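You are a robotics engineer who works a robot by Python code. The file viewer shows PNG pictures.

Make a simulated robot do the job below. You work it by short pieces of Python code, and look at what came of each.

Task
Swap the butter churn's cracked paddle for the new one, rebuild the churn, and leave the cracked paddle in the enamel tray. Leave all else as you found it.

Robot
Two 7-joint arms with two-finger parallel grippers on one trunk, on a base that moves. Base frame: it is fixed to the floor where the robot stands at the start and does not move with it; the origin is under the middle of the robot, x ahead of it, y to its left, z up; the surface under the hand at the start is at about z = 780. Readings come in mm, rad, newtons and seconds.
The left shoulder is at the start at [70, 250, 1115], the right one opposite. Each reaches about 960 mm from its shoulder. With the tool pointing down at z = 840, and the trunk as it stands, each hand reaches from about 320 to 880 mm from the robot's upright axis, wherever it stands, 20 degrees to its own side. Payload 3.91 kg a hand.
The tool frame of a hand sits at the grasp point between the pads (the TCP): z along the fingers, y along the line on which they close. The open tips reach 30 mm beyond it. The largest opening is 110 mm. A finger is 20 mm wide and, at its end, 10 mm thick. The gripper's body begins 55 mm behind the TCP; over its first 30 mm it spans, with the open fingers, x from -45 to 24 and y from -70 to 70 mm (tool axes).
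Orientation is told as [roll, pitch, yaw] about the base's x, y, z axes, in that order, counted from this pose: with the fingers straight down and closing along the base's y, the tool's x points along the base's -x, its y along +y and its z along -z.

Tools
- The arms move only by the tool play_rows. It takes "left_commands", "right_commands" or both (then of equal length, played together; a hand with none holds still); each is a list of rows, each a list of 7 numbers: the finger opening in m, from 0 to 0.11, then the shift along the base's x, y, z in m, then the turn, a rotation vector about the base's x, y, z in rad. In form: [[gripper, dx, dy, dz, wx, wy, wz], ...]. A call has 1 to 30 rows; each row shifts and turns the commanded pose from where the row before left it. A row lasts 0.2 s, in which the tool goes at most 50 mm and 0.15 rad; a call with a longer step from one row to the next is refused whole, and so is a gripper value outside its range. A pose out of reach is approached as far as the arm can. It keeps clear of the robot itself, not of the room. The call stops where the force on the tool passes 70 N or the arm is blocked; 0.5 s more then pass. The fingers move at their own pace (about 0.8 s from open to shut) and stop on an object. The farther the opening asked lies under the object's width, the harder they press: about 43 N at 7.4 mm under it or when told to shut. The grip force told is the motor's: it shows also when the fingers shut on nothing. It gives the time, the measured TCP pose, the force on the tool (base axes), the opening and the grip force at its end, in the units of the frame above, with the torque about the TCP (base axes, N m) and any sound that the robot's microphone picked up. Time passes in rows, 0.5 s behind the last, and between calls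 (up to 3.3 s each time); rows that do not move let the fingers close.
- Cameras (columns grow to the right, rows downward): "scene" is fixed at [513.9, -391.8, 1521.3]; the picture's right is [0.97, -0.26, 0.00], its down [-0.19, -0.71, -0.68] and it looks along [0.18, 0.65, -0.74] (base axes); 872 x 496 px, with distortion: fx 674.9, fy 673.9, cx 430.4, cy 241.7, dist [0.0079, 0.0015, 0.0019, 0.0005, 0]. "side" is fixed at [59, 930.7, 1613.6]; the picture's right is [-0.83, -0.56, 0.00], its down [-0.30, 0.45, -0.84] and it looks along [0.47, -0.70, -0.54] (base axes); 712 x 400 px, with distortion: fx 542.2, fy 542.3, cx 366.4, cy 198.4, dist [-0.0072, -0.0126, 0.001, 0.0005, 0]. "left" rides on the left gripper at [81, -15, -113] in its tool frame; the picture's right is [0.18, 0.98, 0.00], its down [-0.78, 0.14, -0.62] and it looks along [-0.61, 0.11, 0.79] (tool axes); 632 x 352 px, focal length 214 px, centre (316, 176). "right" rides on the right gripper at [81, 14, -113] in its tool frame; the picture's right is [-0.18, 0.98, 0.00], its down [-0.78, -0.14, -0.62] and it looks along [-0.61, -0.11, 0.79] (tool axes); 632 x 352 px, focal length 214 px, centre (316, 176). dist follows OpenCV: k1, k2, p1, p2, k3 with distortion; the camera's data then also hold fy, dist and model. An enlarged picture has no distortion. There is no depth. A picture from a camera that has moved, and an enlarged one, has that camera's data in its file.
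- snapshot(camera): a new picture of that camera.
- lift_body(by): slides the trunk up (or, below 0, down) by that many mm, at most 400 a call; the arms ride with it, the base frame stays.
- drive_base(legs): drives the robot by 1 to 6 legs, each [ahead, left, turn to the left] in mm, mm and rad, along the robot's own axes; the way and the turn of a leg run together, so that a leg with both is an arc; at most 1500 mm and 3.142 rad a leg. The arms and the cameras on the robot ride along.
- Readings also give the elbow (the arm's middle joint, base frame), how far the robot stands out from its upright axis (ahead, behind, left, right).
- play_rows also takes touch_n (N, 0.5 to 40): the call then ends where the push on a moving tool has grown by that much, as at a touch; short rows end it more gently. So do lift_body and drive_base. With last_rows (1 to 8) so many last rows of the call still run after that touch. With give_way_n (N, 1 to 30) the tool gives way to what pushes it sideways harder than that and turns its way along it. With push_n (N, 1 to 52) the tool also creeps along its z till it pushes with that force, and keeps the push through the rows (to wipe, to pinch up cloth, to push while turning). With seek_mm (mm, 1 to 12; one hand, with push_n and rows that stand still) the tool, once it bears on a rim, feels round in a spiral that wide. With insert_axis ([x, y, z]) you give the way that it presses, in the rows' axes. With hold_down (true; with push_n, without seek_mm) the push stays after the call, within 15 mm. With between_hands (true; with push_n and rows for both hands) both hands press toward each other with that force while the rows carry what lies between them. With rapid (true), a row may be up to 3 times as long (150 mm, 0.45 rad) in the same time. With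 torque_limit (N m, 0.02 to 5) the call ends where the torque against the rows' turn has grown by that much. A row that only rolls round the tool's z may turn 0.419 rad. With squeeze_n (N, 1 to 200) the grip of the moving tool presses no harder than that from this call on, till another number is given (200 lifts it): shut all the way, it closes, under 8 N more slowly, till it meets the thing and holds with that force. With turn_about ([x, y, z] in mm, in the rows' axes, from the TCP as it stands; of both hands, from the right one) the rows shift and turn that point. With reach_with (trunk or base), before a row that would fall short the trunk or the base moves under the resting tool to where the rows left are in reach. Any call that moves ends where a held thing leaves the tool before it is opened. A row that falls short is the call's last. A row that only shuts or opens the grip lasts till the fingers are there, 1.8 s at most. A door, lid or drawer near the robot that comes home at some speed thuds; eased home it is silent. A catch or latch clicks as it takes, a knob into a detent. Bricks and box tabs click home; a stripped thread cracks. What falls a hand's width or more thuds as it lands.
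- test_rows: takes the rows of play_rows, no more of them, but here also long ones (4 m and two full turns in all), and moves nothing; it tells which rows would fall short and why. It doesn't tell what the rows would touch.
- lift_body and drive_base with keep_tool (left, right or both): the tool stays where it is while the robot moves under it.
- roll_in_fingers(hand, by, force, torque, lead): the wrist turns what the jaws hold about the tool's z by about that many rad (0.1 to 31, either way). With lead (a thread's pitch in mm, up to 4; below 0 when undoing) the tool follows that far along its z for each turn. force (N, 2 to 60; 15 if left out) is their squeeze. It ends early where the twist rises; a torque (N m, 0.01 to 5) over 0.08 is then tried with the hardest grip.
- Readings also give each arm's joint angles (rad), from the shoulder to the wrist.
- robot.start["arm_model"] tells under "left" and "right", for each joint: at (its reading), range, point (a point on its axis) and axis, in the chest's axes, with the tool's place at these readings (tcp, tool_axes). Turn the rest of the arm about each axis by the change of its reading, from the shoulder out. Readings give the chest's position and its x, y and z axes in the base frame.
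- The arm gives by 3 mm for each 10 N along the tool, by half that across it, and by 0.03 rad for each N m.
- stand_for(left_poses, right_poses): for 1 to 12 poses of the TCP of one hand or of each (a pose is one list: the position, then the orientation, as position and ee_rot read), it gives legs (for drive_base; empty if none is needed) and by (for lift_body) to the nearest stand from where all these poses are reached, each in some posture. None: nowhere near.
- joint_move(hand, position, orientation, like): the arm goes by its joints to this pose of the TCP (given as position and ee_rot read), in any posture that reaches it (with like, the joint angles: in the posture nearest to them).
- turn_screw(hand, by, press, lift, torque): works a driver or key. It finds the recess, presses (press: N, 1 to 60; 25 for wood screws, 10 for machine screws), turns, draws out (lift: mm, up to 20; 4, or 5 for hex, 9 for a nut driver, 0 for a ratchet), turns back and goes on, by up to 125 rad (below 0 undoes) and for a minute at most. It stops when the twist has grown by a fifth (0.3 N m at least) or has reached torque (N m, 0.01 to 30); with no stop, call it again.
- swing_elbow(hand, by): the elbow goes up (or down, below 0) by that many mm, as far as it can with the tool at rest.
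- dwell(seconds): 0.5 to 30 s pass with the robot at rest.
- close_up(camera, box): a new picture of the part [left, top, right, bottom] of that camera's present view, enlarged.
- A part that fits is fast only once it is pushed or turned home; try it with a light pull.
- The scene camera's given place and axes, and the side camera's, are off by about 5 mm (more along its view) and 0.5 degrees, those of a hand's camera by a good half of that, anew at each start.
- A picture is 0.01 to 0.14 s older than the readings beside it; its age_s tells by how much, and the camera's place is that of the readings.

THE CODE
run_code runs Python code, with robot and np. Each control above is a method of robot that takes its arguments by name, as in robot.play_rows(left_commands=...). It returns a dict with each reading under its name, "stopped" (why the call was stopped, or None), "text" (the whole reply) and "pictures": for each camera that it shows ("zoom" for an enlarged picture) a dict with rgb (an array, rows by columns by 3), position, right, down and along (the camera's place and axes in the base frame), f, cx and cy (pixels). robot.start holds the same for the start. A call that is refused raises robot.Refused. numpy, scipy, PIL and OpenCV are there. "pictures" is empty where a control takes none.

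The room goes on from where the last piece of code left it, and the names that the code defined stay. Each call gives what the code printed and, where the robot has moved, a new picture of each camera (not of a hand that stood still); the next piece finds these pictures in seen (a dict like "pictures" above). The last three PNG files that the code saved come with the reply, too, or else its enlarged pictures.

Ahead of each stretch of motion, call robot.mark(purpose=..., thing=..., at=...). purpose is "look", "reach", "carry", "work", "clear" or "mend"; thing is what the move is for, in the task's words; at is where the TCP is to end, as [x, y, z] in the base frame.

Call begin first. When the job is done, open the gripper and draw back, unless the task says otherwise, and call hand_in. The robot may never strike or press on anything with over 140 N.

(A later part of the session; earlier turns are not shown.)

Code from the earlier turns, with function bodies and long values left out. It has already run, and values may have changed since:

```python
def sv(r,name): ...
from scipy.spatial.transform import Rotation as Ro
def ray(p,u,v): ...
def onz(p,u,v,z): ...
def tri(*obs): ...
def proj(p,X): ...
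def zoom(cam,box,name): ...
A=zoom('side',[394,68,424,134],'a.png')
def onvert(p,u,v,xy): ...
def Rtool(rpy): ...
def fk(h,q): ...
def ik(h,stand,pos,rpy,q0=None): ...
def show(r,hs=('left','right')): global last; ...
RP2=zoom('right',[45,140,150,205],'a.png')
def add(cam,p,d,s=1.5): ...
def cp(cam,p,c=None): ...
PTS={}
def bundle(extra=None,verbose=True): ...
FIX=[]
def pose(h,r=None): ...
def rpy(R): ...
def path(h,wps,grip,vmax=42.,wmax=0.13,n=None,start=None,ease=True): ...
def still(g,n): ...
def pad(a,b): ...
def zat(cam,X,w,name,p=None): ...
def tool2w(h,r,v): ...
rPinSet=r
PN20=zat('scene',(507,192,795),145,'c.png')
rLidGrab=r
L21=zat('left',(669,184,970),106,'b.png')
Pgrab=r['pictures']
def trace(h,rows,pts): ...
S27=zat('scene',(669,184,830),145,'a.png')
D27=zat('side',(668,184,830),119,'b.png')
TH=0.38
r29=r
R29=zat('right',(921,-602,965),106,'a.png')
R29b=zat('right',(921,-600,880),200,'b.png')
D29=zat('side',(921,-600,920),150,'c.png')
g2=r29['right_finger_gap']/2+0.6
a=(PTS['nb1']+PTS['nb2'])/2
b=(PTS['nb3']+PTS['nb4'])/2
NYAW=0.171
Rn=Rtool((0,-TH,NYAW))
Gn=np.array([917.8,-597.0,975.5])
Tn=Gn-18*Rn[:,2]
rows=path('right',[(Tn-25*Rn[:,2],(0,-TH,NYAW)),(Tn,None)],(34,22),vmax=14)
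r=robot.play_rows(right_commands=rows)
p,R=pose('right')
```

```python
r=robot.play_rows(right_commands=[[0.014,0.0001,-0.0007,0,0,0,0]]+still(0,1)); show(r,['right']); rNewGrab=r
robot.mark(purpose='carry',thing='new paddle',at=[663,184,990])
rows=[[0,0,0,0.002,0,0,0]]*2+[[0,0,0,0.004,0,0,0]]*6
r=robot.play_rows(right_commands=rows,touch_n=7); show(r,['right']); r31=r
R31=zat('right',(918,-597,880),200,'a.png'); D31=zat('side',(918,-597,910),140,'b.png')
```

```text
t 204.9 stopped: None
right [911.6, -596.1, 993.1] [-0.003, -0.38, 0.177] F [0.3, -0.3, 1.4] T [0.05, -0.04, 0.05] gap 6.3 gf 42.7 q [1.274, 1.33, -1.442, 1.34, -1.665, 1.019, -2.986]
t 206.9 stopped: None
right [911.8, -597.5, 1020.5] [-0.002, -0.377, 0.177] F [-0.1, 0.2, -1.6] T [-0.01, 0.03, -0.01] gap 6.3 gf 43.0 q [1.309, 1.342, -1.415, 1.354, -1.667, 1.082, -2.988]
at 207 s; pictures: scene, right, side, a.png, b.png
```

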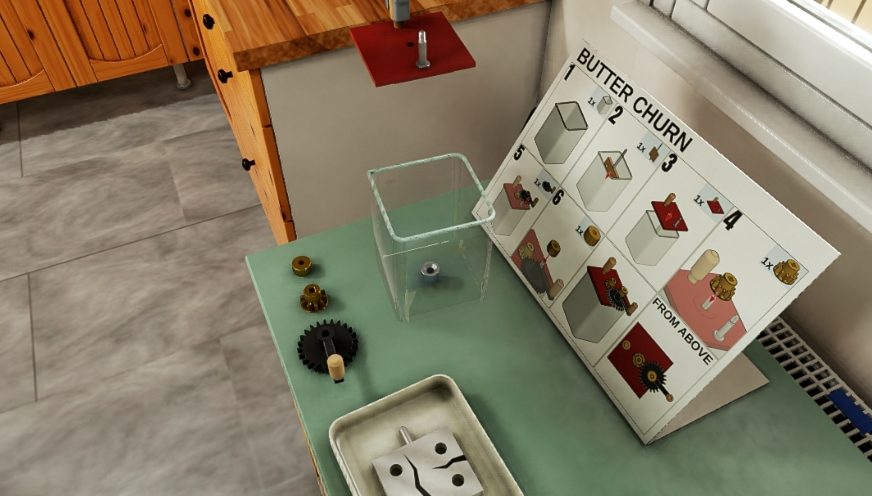

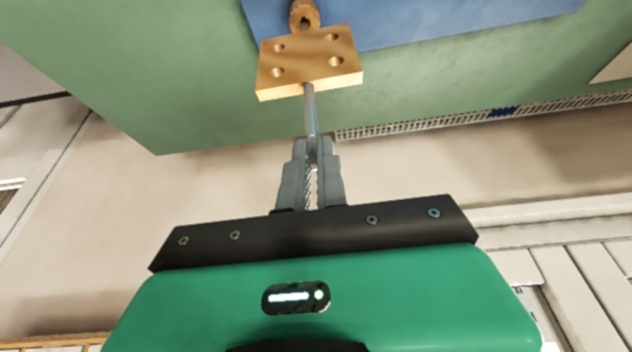

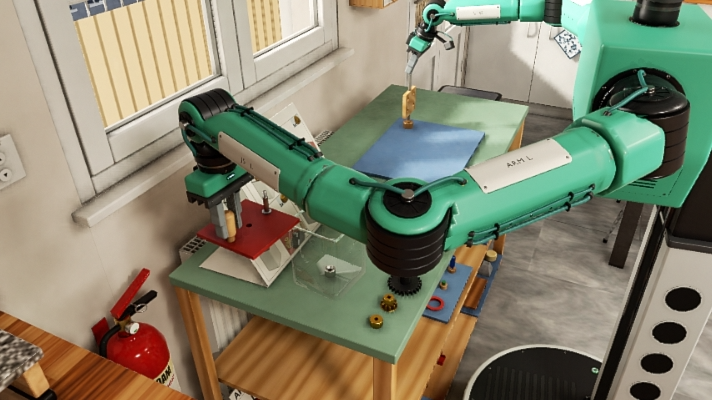

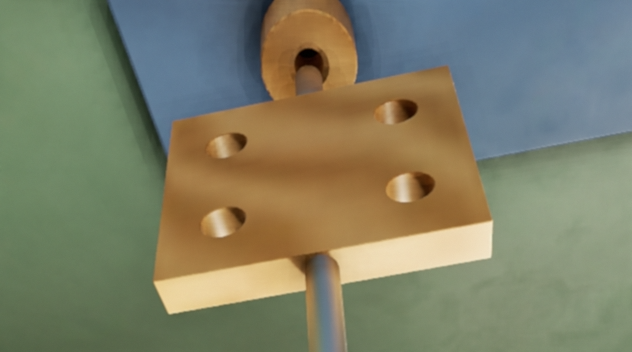

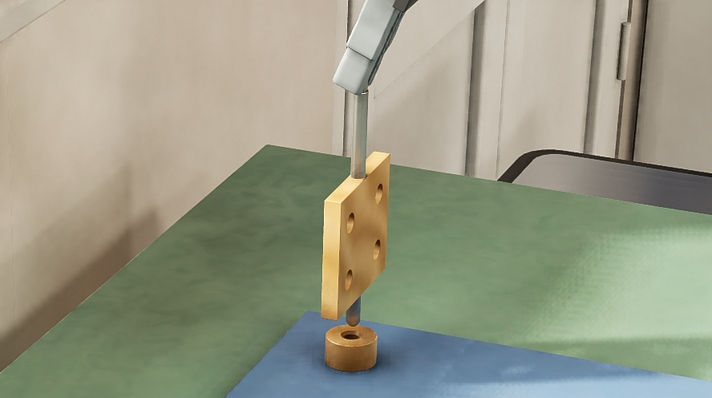

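```python
p,R=pose('right')
tip,e=tri((cp('right',R31),309,70),(cp('side',D31),353,324)); print('tip',tip,e)
TIP=R.T@(tip-p); print(TIP, R.T@(np.array([917.6,-597,790+27.4])-pose('right',rNewGrab)[0]-[0,0,27.4]))
JYAW=0.055; Rj=Rtool((0,-TH,JYAW)); CUP=np.array([670.0,184.1,807.3])
Tj=np.array([CUP[0],CUP[1],975.5])-18*Rj[:,2]; print(Tj)
rows=path('right',[(p+[-5,5,30],None),((850,-500,1095),None),((725,-230,1170),(0,-TH,0.11)),((670,70,1185),(0,-TH,JYAW)),((Tj[0],Tj[1],1178),(0,-TH,JYAW))],0,vmax=42)
print(len(rows),robot.test_rows(right_commands=rows)['text'])
r=robot.play_rows(right_commands=rows); show(r,['right']); r32=r
R32=zoom('right',[210,0,410,112],'a.png'); S32=zat('scene',(670,184,1000),260,'b.png'); D32=zat('side',(670,184,1000),200,'c.png')
```

```text
tip [ 915.7 -596.8  818.6] [0.7, 0.7]
[ 70.64195372   0.3807217  189.17948997] [ 69.42363392  -1.56049276 190.95639271]
[663.33352731 183.73297384 992.21596344]
23 every row is in reach
t 212.7 stopped: None
right [664.2, 183.7, 1177.5] [0.003, -0.384, 0.051] F [0.1, -0.3, -1.4] T [0.01, 0.02, 0.0] gap 6.3 gf 43.3 q [1.717, -0.106, -1.508, 1.297, -1.833, 1.677, -1.517]
at 213 s; pictures: scene, right, side, a.png, b.png, c.png
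```

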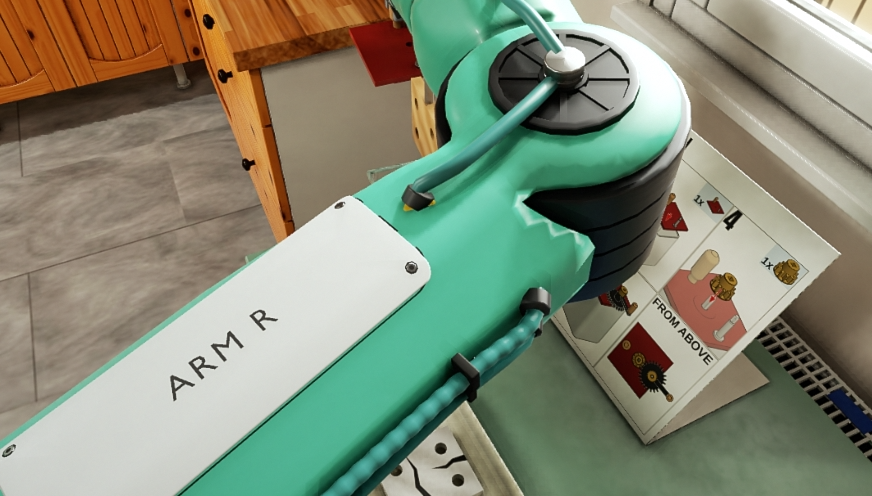

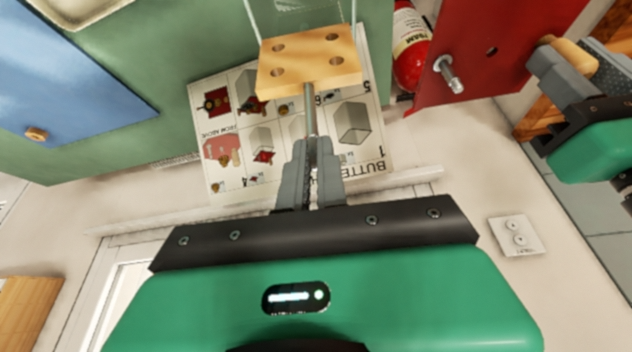

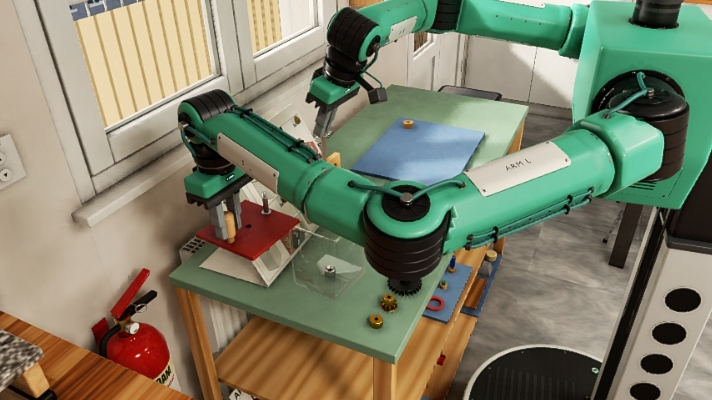

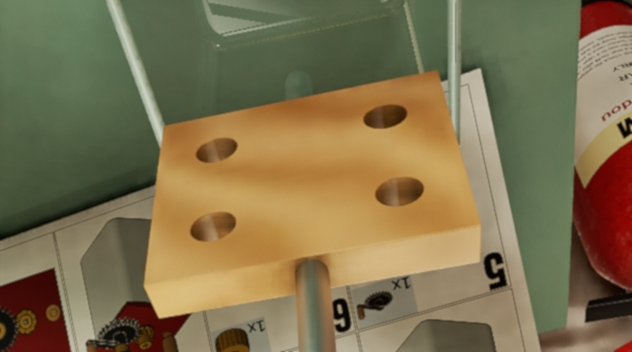

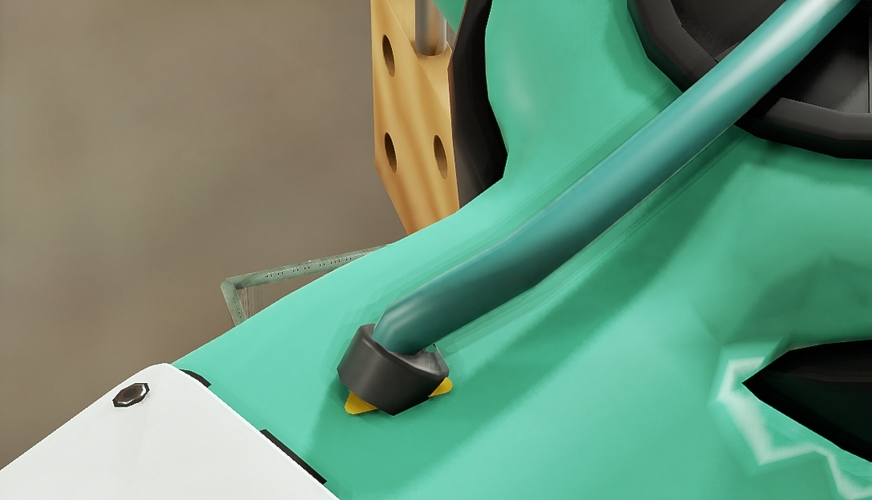

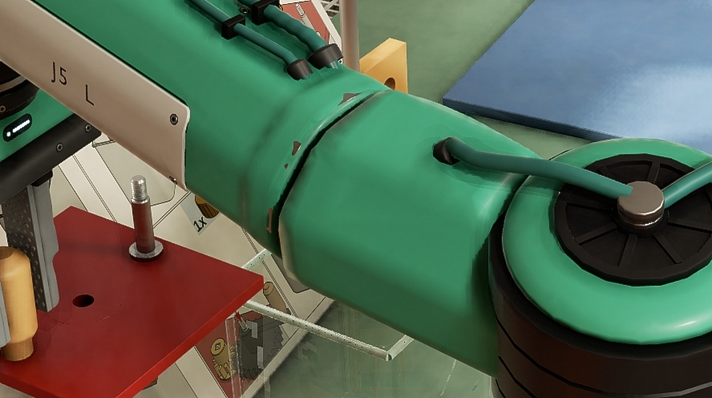

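```python
p,R=pose('right'); print('tip now',p+R@TIP)
tgt=np.array([CUP[0],CUP[1],815.])-Rj@TIP; print(tgt)
rows=path('right',[(tgt,(0,-TH,JYAW))],0,vmax=22)
r=robot.play_rows(right_commands=rows); show(r,['right']); r33=r
p,R=pose('right'); print('tip now',p+R@TIP)
R33=zat('right',CUP,106,'a.png'); D33=zat('side',CUP+[0,0,20],119,'b.png')
```

```text
tip now [669.51929454 184.92101162 975.63488603]
[ 665.45997527  183.46874829 1016.88684875]
t 215.2 stopped: None
right [665.1, 183.6, 1015.6] [0.003, -0.384, 0.051] F [-0.1, -0.1, -2.8] T [0.01, 0.02, -0.03] gap 6.3 gf 43.1 q [1.517, -0.108, -1.689, 1.304, -1.983, 1.489, -1.436]
tip now [670.41929454 184.82101162 813.73488603]
at 215 s; pictures: scene, right, side, a.png, b.png
```

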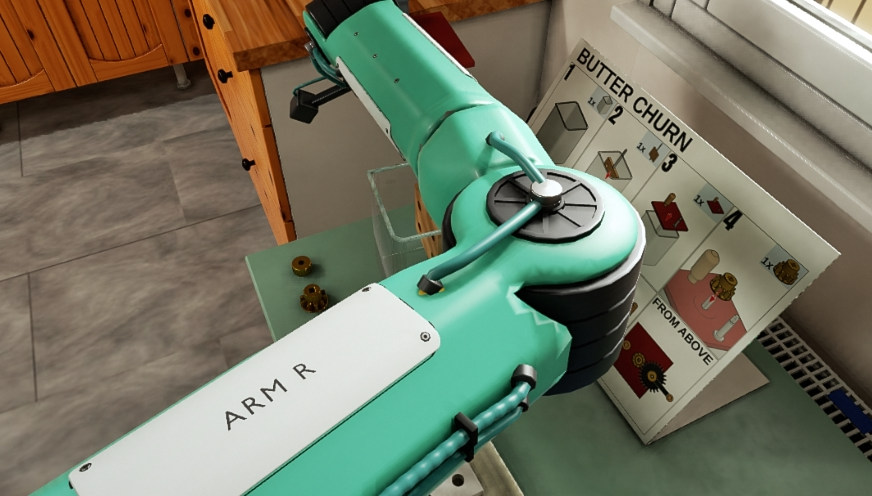

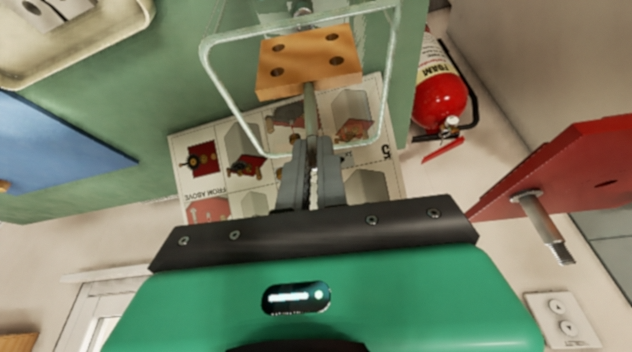

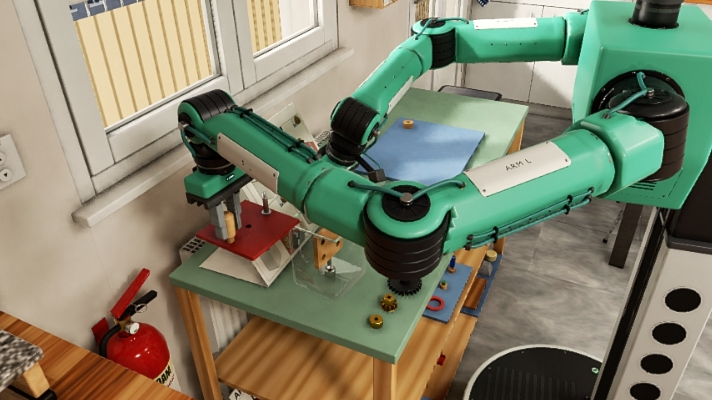

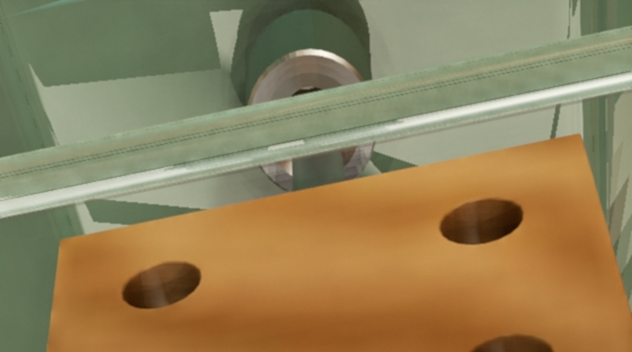

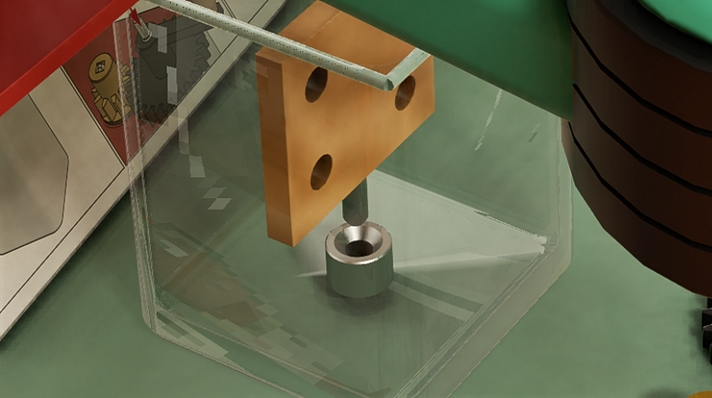

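```python
rows=[[0,-0.0005,-0.0004,-0.003,0,0,0]]*2+[[0,0,0,-0.003,0,0,0]]*5+[[0,0,0,-0.002,0,0,0]]*6
r=robot.play_rows(right_commands=rows,touch_n=6); show(r,['right']); r34=r
p,R=pose('right'); print('tip now',p+R@TIP,'top',p+R@np.array([0,0,18])+[0,0,11.5])
D34=zat('side',CUP+[0,0,20],119,'b.png'); L34=zat('left',(660,184,985),130,'a.png')
```

```text
t 218.4 stopped: stopped in row 13 (right hand): the force on the tool changed by as much as was asked; the commanded pose now lies on the row's line, as far along as the tool got
right [663.5, 184.1, 987.9] [0.003, -0.384, 0.051] F [0.5, -0.6, -1.3] T [0.02, -0.21, -0.01] gap 6.3 gf 42.5 q [1.484, -0.113, -1.719, 1.292, -2.007, 1.456, -1.424]
tip now [668.81929454 185.32101162 786.03488603] top [670.23182774 184.49769141 982.71095159]
at 218 s; pictures: scene, right, side, b.png, a.png
```

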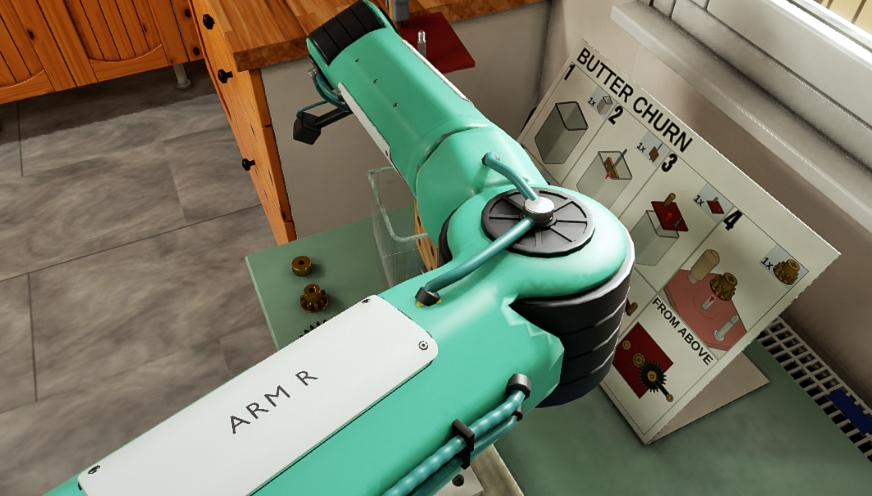

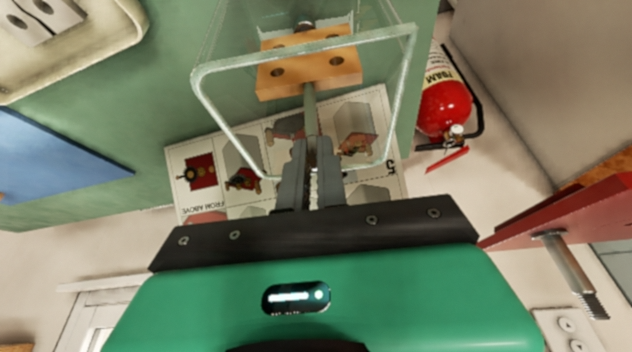

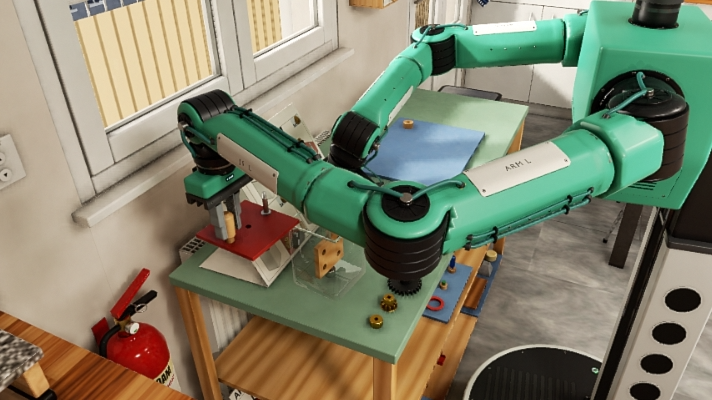

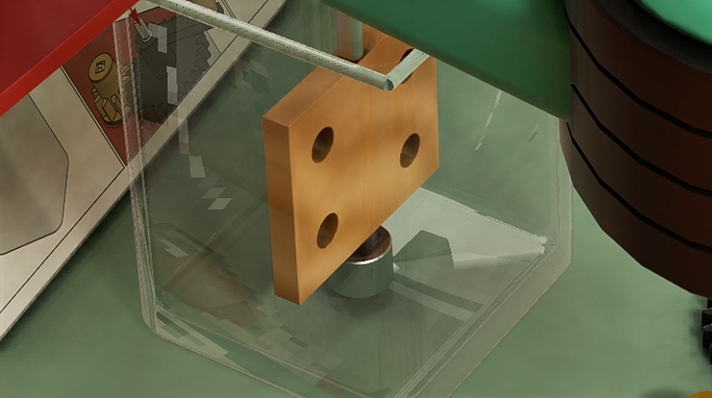

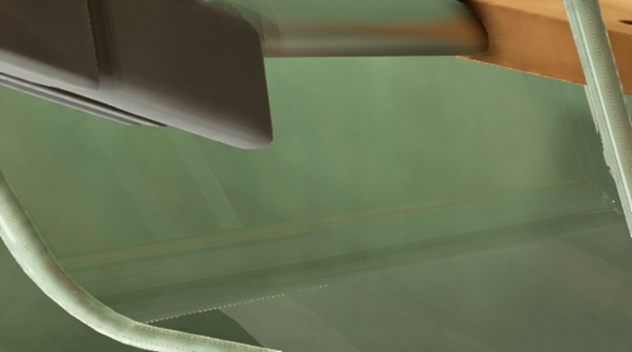

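```python
robot.mark(purpose='clear',thing='new paddle',at=[620,-380,1090])
r=robot.play_rows(right_commands=still(26,1)); last=r
p,R=pose('right')
rows=path('right',[(p-50*R[:,2],None),((625,60,1085),None),((630,-380,1090),(0,-0.1,0.1))],(26,60))
print(robot.test_rows(right_commands=rows)['text'])
r=robot.play_rows(right_commands=rows); show(r); r35=r
S35=zat('scene',(670,184,945),190,'a.png'); L35=zoom('left',[0,0,150,84],'b.png'); SL35=zat('scene',(693,380,1045),160,'c.png')
```

```text
every row is in reach
t 223.8 stopped: None
left [690.7, 431.0, 1084.2] [0.002, 0.003, 0.07] F [0.1, 0.5, -5.8] T [0.25, 0.01, 0.02] gap 25.4 gf 43.0 q [1.401, 0.775, -1.241, 1.225, 1.381, -1.724, 0.185]
right [630.2, -380.8, 1091.9] [0.0, -0.099, 0.102] F [-0.3, 0.8, 0.2] T [0.01, 0.0, -0.02] gap 60.1 gf 0.1 q [1.571, 1.429, -1.52, 2.328, -1.628, 1.56, -2.044]
at 224 s; pictures: scene, right, side, a.png, b.png, c.png
```

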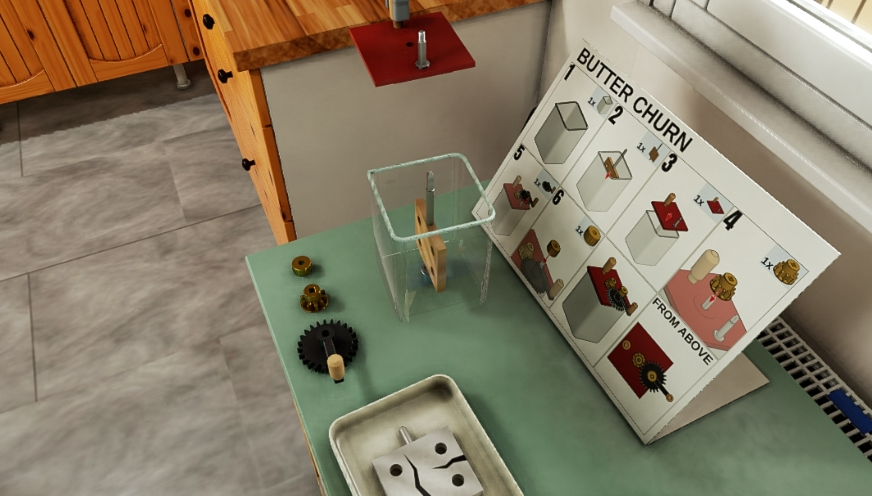

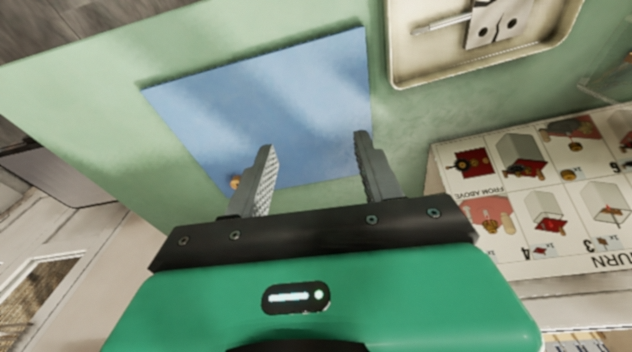

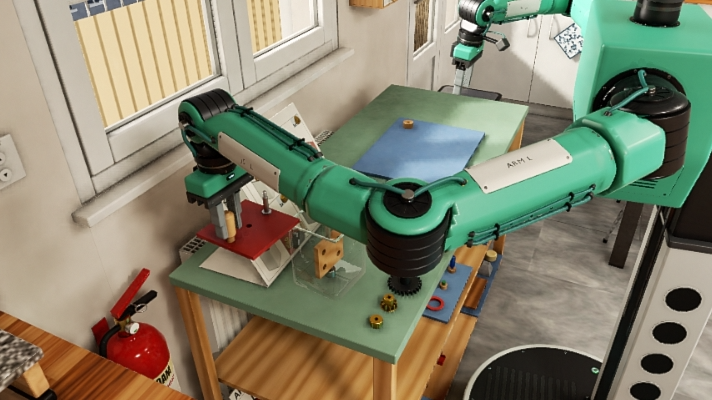

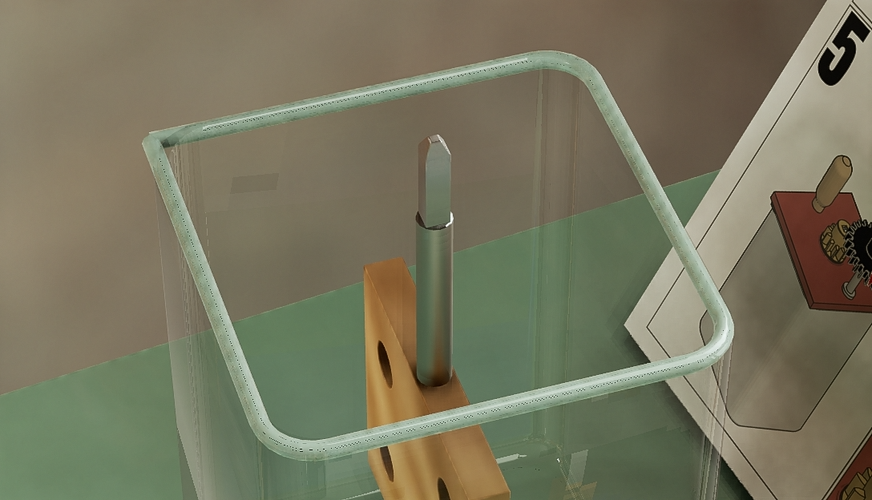

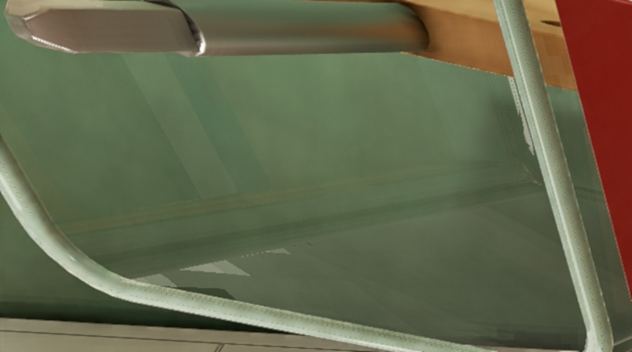

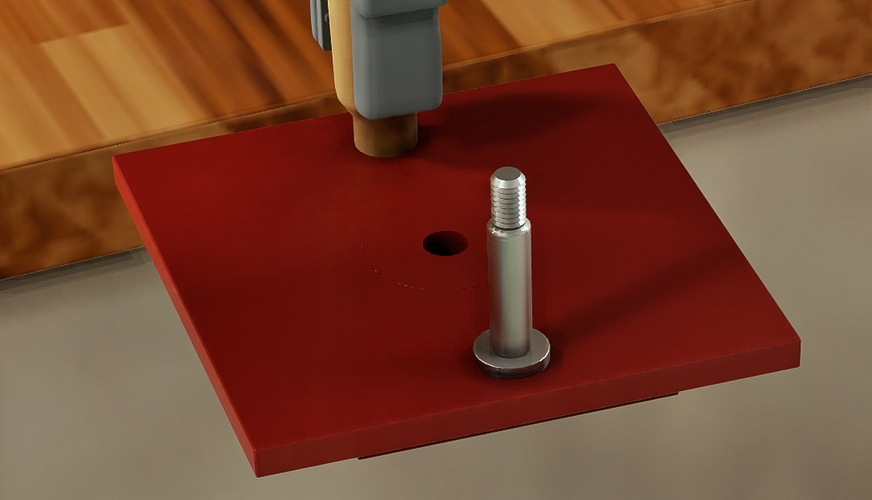

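```python
s=cp('scene',S35); print('shaft',onz(s,435,138,985.2),tri((s,435,138),(cp('left',L35),11,14)))
zr=948.5
E={'far':[(230,122),(510,62)],'near':[(350,445),(680,372)],'left':[(170,200),(250,410)],'right':[(600,95),(715,305)]}
mids={}
for k,v in E.items():
    a,b=[onz(s,*uv,zr) for uv in v]; d=(b-a)[:2]; mids[k]=(a,b); print(k,a.round(1),b.round(1),np.round((np.arctan2(d[1],d[0])+np.pi/4)%(np.pi/2)-np.pi/4,3))
LH=zoom('left',[195,95,301,155],'a.png'); LF=zoom('left',[120,0,400,200],'b.png'); DL=zat('side',(693,380,1045),150,'c.png')
from PIL import ImageChops
a=Pgrab['left']['rgb'].astype(float); b=robot.snapshot(camera='left')['pictures']['left']['rgb'].astype(float)
def red(im): return ((im[...,0]>1.8*im[...,1])&(im[...,0]>60))[0:195,120:370]
ra,rb=red(a),red(b); print(ra.sum(),rb.sum(),(ra^rb).sum())
```

```text
shaft [669.50846542 183.88542118 985.2       ] (array([669.1, 183.1, 985.9]), [0.2, 0.2])
far [627.3 244.4 948.5] [709.1 248.7 948.5] 0.053
near [629.8 118.5 948.5] [717.5 121.1 948.5] 0.03
left [604.8 217.9 948.5] [608.4 136.6 948.5] 0.043
right [729.4 228.7 948.5] [733.9 141.8 948.5] 0.051
Traceback (most recent call last):
  File "code57", line 10, in <module>
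    a=Pgrab['left']['rgb'].astype(float); b=robot.snapshot(camera='left')['pictures']['left']['rgb'].astype(float)
      ~~~~~^^^^^^^^
KeyError: 'left'
at 224 s; pictures: a.png, b.png, c.png
```

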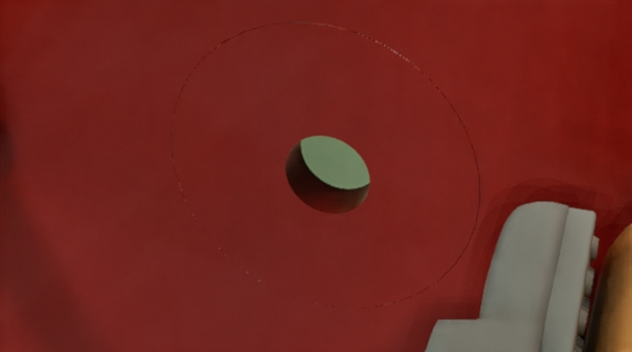

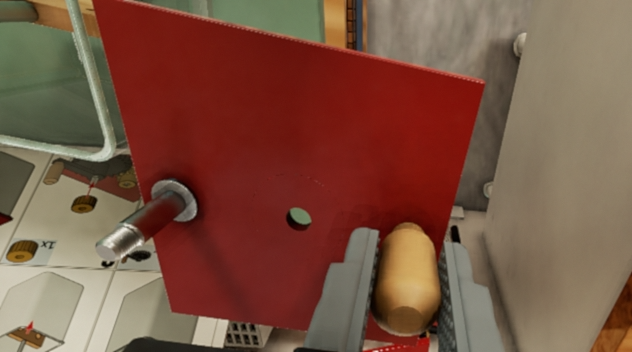

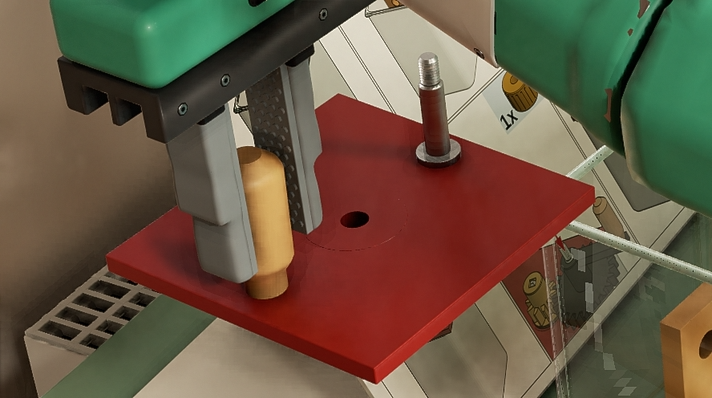

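```python
s=cp('scene',SL35); d=cp('side',DL); p,R=pose('left',r35)
LP={}
for k,a,b in [('c1',(614,63),(106,254)),('c2',(113,156),(374,368)),('c3',(800,340),(337,94)),('c4',(255,451),(594,186)),('hole',(445,243),(354,219)),('post',(508,175),(428,57))]:
    X,e=tri((s,*a),(d,*b)); LP[k]=X; print(k,X,e,(X-p).round(1))
ex=(LP['c1']+LP['c3']-LP['c2']-LP['c4'])/2; ey=(LP['c1']+LP['c2']-LP['c3']-LP['c4'])/2
print('yaw',np.arctan2(ex[1],ex[0]),np.arctan2(-ey[0],ey[1]),'slope x',ex[2]/133,'slope y',ey[2]/133)
Xh=onz(cp('left',LH),328,174,LP['hole'][2]); print(Xh,(Xh-p).round(1))
pg,Rg0=pose('left',rLidGrab); print('at grab',pg,rLidGrab['left_ee_rot'],(onz(cp('left',L21),344,134,957.4)-pg).round(1))
```

```text
c1 [ 757.7  450.6 1035.8] [0.2, 0.2] [ 67.   19.6 -48.4]
c2 [ 625.   442.7 1033.6] [0.1, 0.1] [-65.7  11.7 -50.6]
c3 [ 765.8  318.6 1034.6] [0.2, 0.2] [  75.1 -112.4  -49.6]
c4 [ 633.   309.8 1033.1] [0.1, 0.1] [ -57.7 -121.2  -51.1]
hole [ 695.3  380.6 1034.8] [0.2, 0.2] [  4.6 -50.4 -49.4]
post [ 697.7  328.9 1081.9] [0.1, 0.1] [   7.  -102.1   -2.3]
yaw 0.0628174312143216 0.06070298138246538 slope x 0.013909774436089541 slope y 0.006390977443608338
[ 696.66422048  380.89151948 1034.8       ] [  6.  -50.1 -49.4]
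at grab [ 665.2  234.  1007. ] [0.003, 0.006, 0.072] [  4.1 -49.9 -49.6]
at 224 s; pictures: none, as the robot has not moved
```

```python
for P_,uv in [(L21,(343.5,135)),(LH,(328,174))]: print(((uv[0]-P_['cx'])/P_['f']*214+316),((uv[1]-P_['cy'])/P_['f']*214+176))
p,R=pose('left',r35)
HOLE=R.T@(np.array([695.7,380.7,1034.8])-p)
# orientation that levels the lid and gives it the jar's bearing
Rfix=Ro.from_rotvec([-0.005,0.011,0.052-0.062]).as_matrix()@R; print(rpy(Rfix))
SH=np.array([669.5,183.9,985.2])
tgt=np.array([SH[0],SH[1],1012.])-Rfix@HOLE; print(tgt)
robot.mark(purpose='carry',thing='churn lid',at=[tgt[0],tgt[1],1007])
rows=path('left',[((tgt[0]+2,tgt[1]+35,1078),Rfix),(tgt,Rfix)],10,vmax=30)
r=robot.play_rows(left_commands=rows); show(r,['left']); r36=r
S36=zat('scene',(670,184,985),190,'a.png'); L36=zoom('left',[195,95,301,155],'b.png'); D36=zat('side',(670,184,985),130,'c.png')
```

```text
249.73552941176473 124.2875294117647
250.06864150342412 124.67271858576206
[-0.00227527  0.01430143  0.05996289]
[ 665.54676134  234.49126469 1061.19701049]
t 226.6 stopped: None
left [664.1, 234.0, 1062.9] [-0.003, 0.01, 0.063] F [-0.4, 0.3, -6.1] T [0.23, 0.0, 0.03] gap 25.4 gf 43.3 q [1.319, 0.667, -1.241, 1.623, 1.386, -1.751, 0.67]
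at 227 s; pictures: scene, left, side, a.png, b.png, c.png
```

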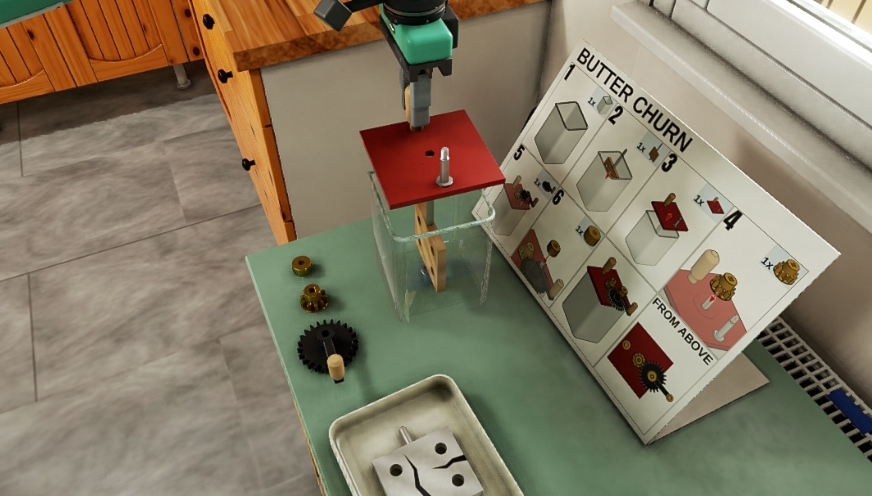

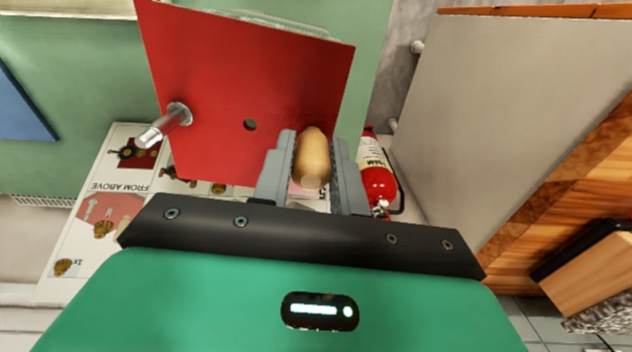

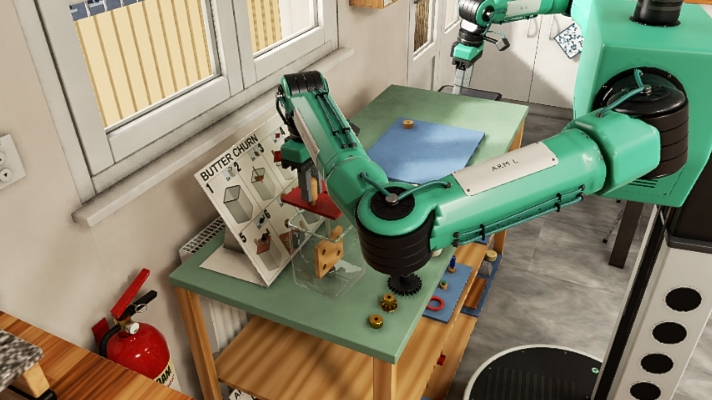

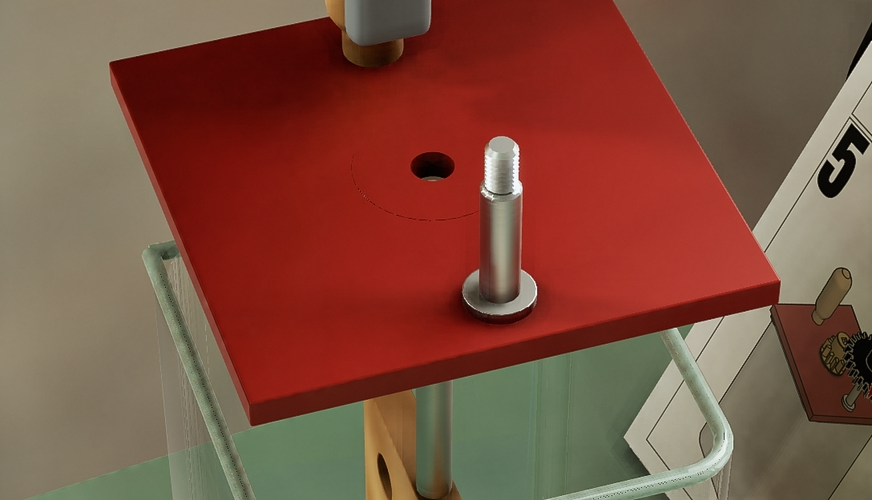

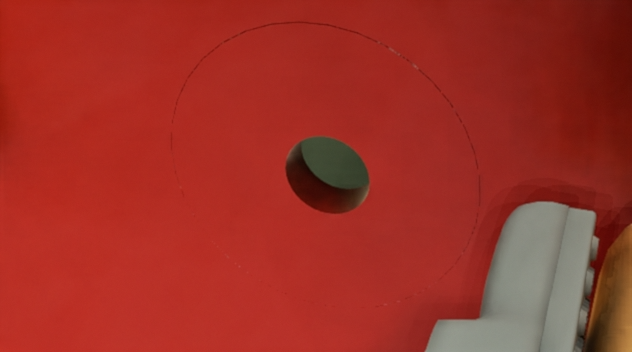

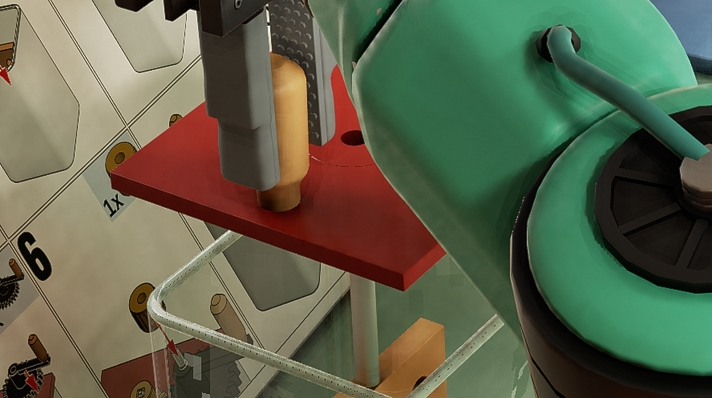

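```python
s=cp('scene',S36); d=cp('side',D36)
H,e=tri((s,432.5,165.5),(d,355,138)); print(H,e, tri((s,110,63),(d,404,277)))
print([onz(s,*uv,H[2]).round(1) for uv in [(110,63),(251,404),(779,281)]])
dx,dy=np.clip((SH-H)[:2],-2,2); print(dx,dy)
rows=[[0.010,dx/2000,dy/2000,-0.005,0,0,0]]*2+[[0.010,0,0,-0.005,0,0,0]]*6
r=robot.play_rows(left_commands=rows,touch_n=4); show(r,['left'])
S37=zat('scene',(670,175,965),200,'a.png'); L37=zoom('left',[195,95,301,155],'b.png')
```

```text
[ 668.8  184.  1013.5] [0.1, 0.1] (array([ 598.8,  246.9, 1011.8]), [0.4, 0.4])
[array([ 598.9,  245.1, 1013.5]), array([ 606.1,  113.2, 1013.5]), array([ 738.6,  121.3, 1013.5])]
0.7000000000000455 -0.09999999999999432
t 228.6 stopped: None
left [666.0, 235.1, 1021.3] [-0.003, 0.01, 0.063] F [0.5, 0.6, -5.8] T [0.26, 0.02, 0.03] gap 25.4 gf 43.1 q [1.262, 0.665, -1.26, 1.609, 1.339, -1.695, 0.654]
at 229 s; pictures: scene, left, side, a.png, b.png
```

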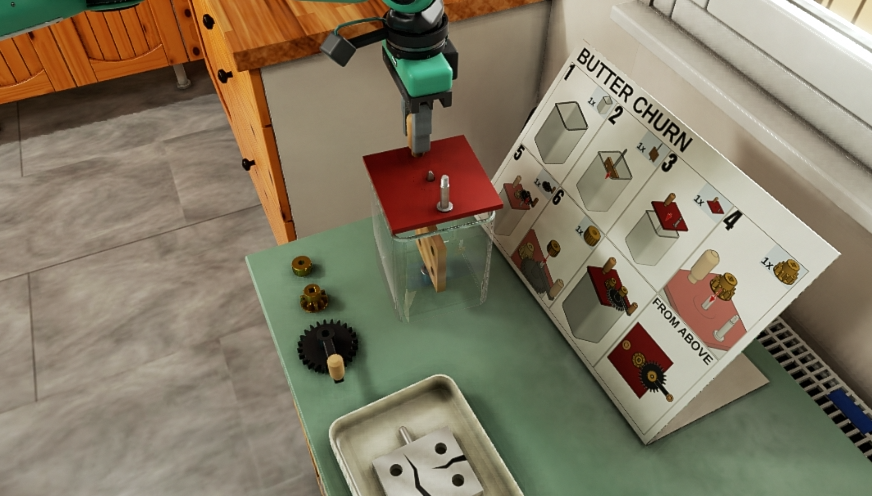

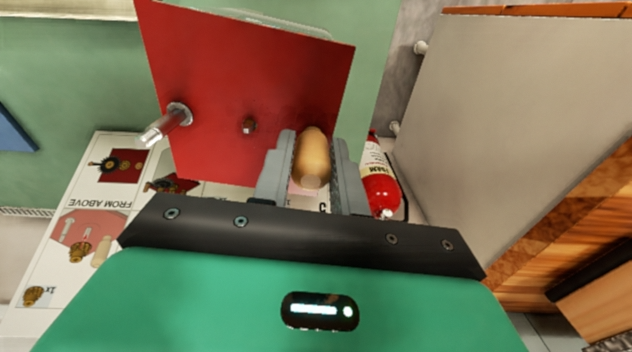

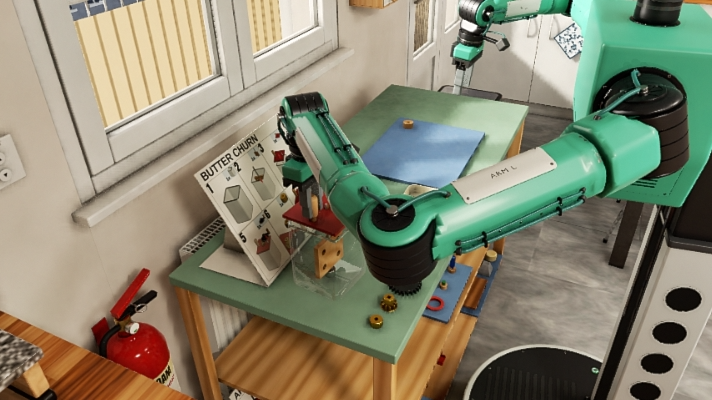

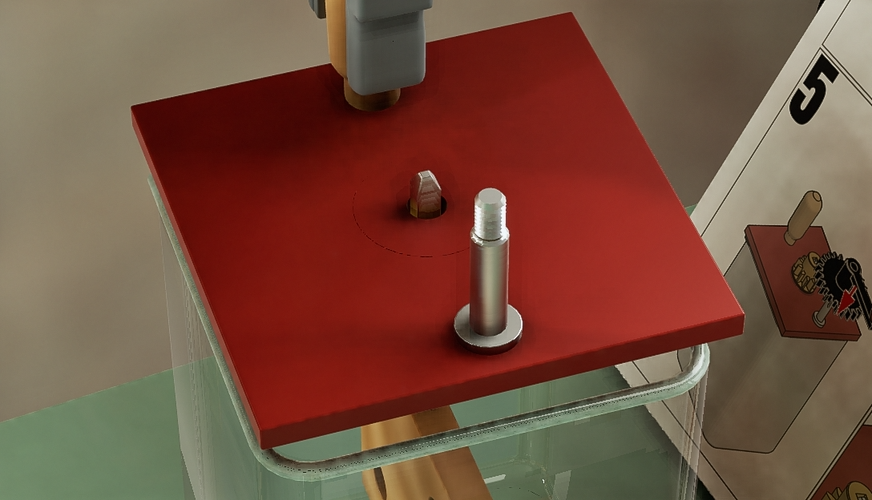

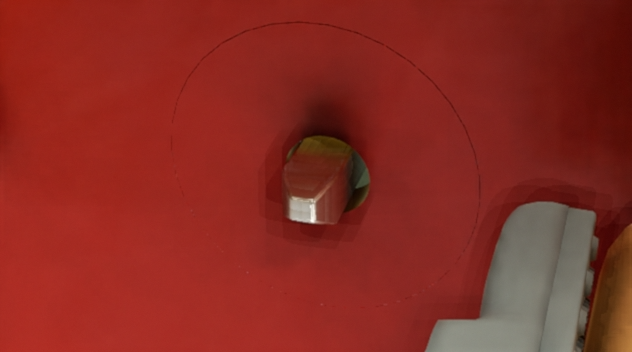

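```python
rows=[[0.010,-0.0004,-0.0004,-0.003,0,0,0]]*2+[[0.010,0,0,-0.002,0,0,0]]*7
r=robot.play_rows(left_commands=rows,touch_n=10); show(r,['left']); rLidSet=r
S38=zat('scene',(670,175,965),200,'a.png'); D38=zat('side',(668,215,960),119,'b.png')
s=cp('scene',S38)
```

```text
t 231.2 stopped: stopped in row 9 (left hand): the force on the tool changed by as much as was asked; the commanded pose now lies on the row's line, as far along as the tool got
left [665.8, 233.8, 1006.7] [-0.003, 0.01, 0.063] F [0.7, -0.5, -2.5] T [0.3, 0.03, 0.0] gap 25.4 gf 42.7 q [1.257, 0.667, -1.285, 1.604, 1.333, -1.665, 0.654]
at 231 s; pictures: scene, left, side, a.png, b.png
```

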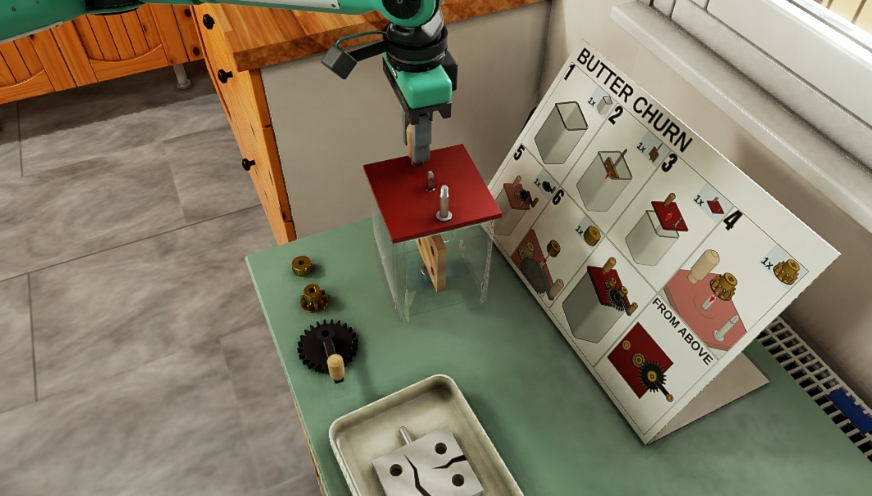

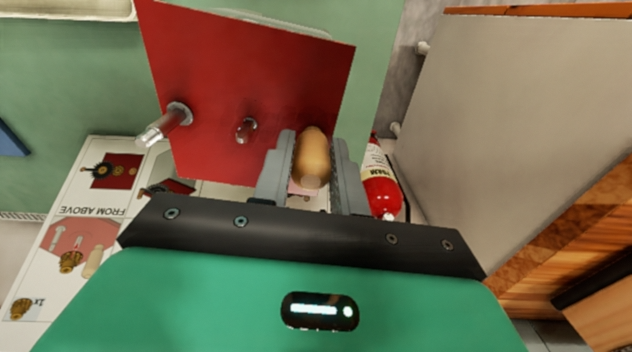

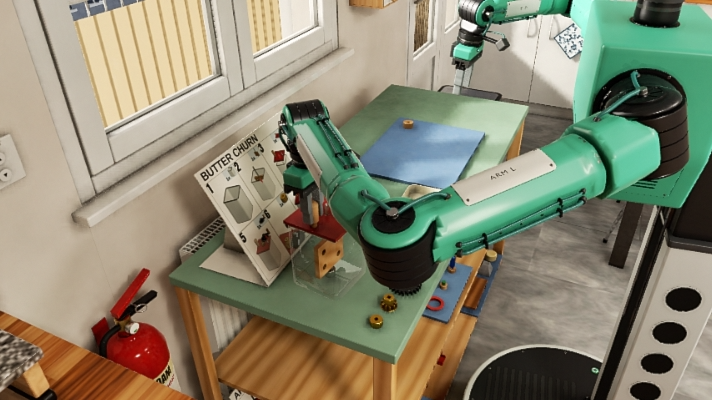

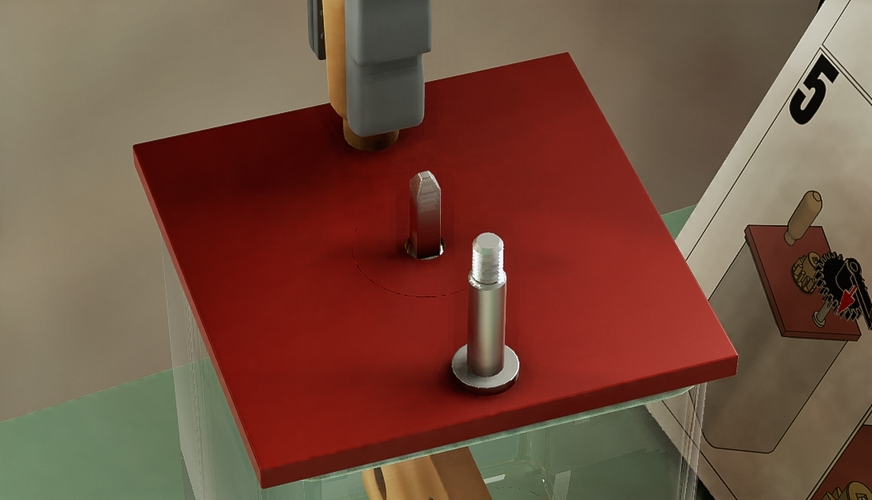

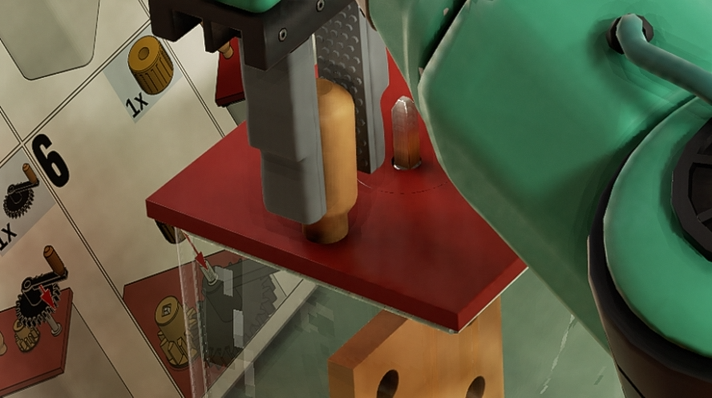

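```python
print('pinion',onz(cp('scene',PN20),431,229,805.0), rPinSet['left_position'],rPinSet['left_ee_rot'])
robot.mark(purpose='clear',thing='churn lid',at=[665.8,233.8,1062])
r=robot.play_rows(left_commands=still(40,1)); last=r
p,R=pose('left')
robot.mark(purpose='reach',thing='pinion',at=[507.2,191.9,825])
rows=path('left',[(p+[0,0,55],None),((590,220,1066),(0,0,-0.45)),((514,198,985),(0,0,-1.05)),((507.2,191.9,860),(0,0,-1.50))],(40,36))
r=robot.play_rows(left_commands=rows); show(r,['left'])
L39=zat('left',(507,192,803),106,'a.png'); S39=zat('scene',(670,175,975),160,'b.png'); D39=zat('side',(670,175,975),119,'c.png')
```

```text
pinion [507.43384888 190.27804037 805.        ] [507.2, 191.9, 824.9] [-0.003, -0.004, -1.5]
t 235.5 stopped: None
left [506.8, 191.5, 859.6] [-0.001, 0.0, -1.508] F [0.3, 0.6, 0.1] T [0.03, 0.03, -0.02] gap 36.1 gf 0.0 q [1.021, 0.862, -1.51, 2.0, 1.093, -1.4, -0.641]
at 235 s; pictures: scene, left, side, a.png, b.png, c.png
```

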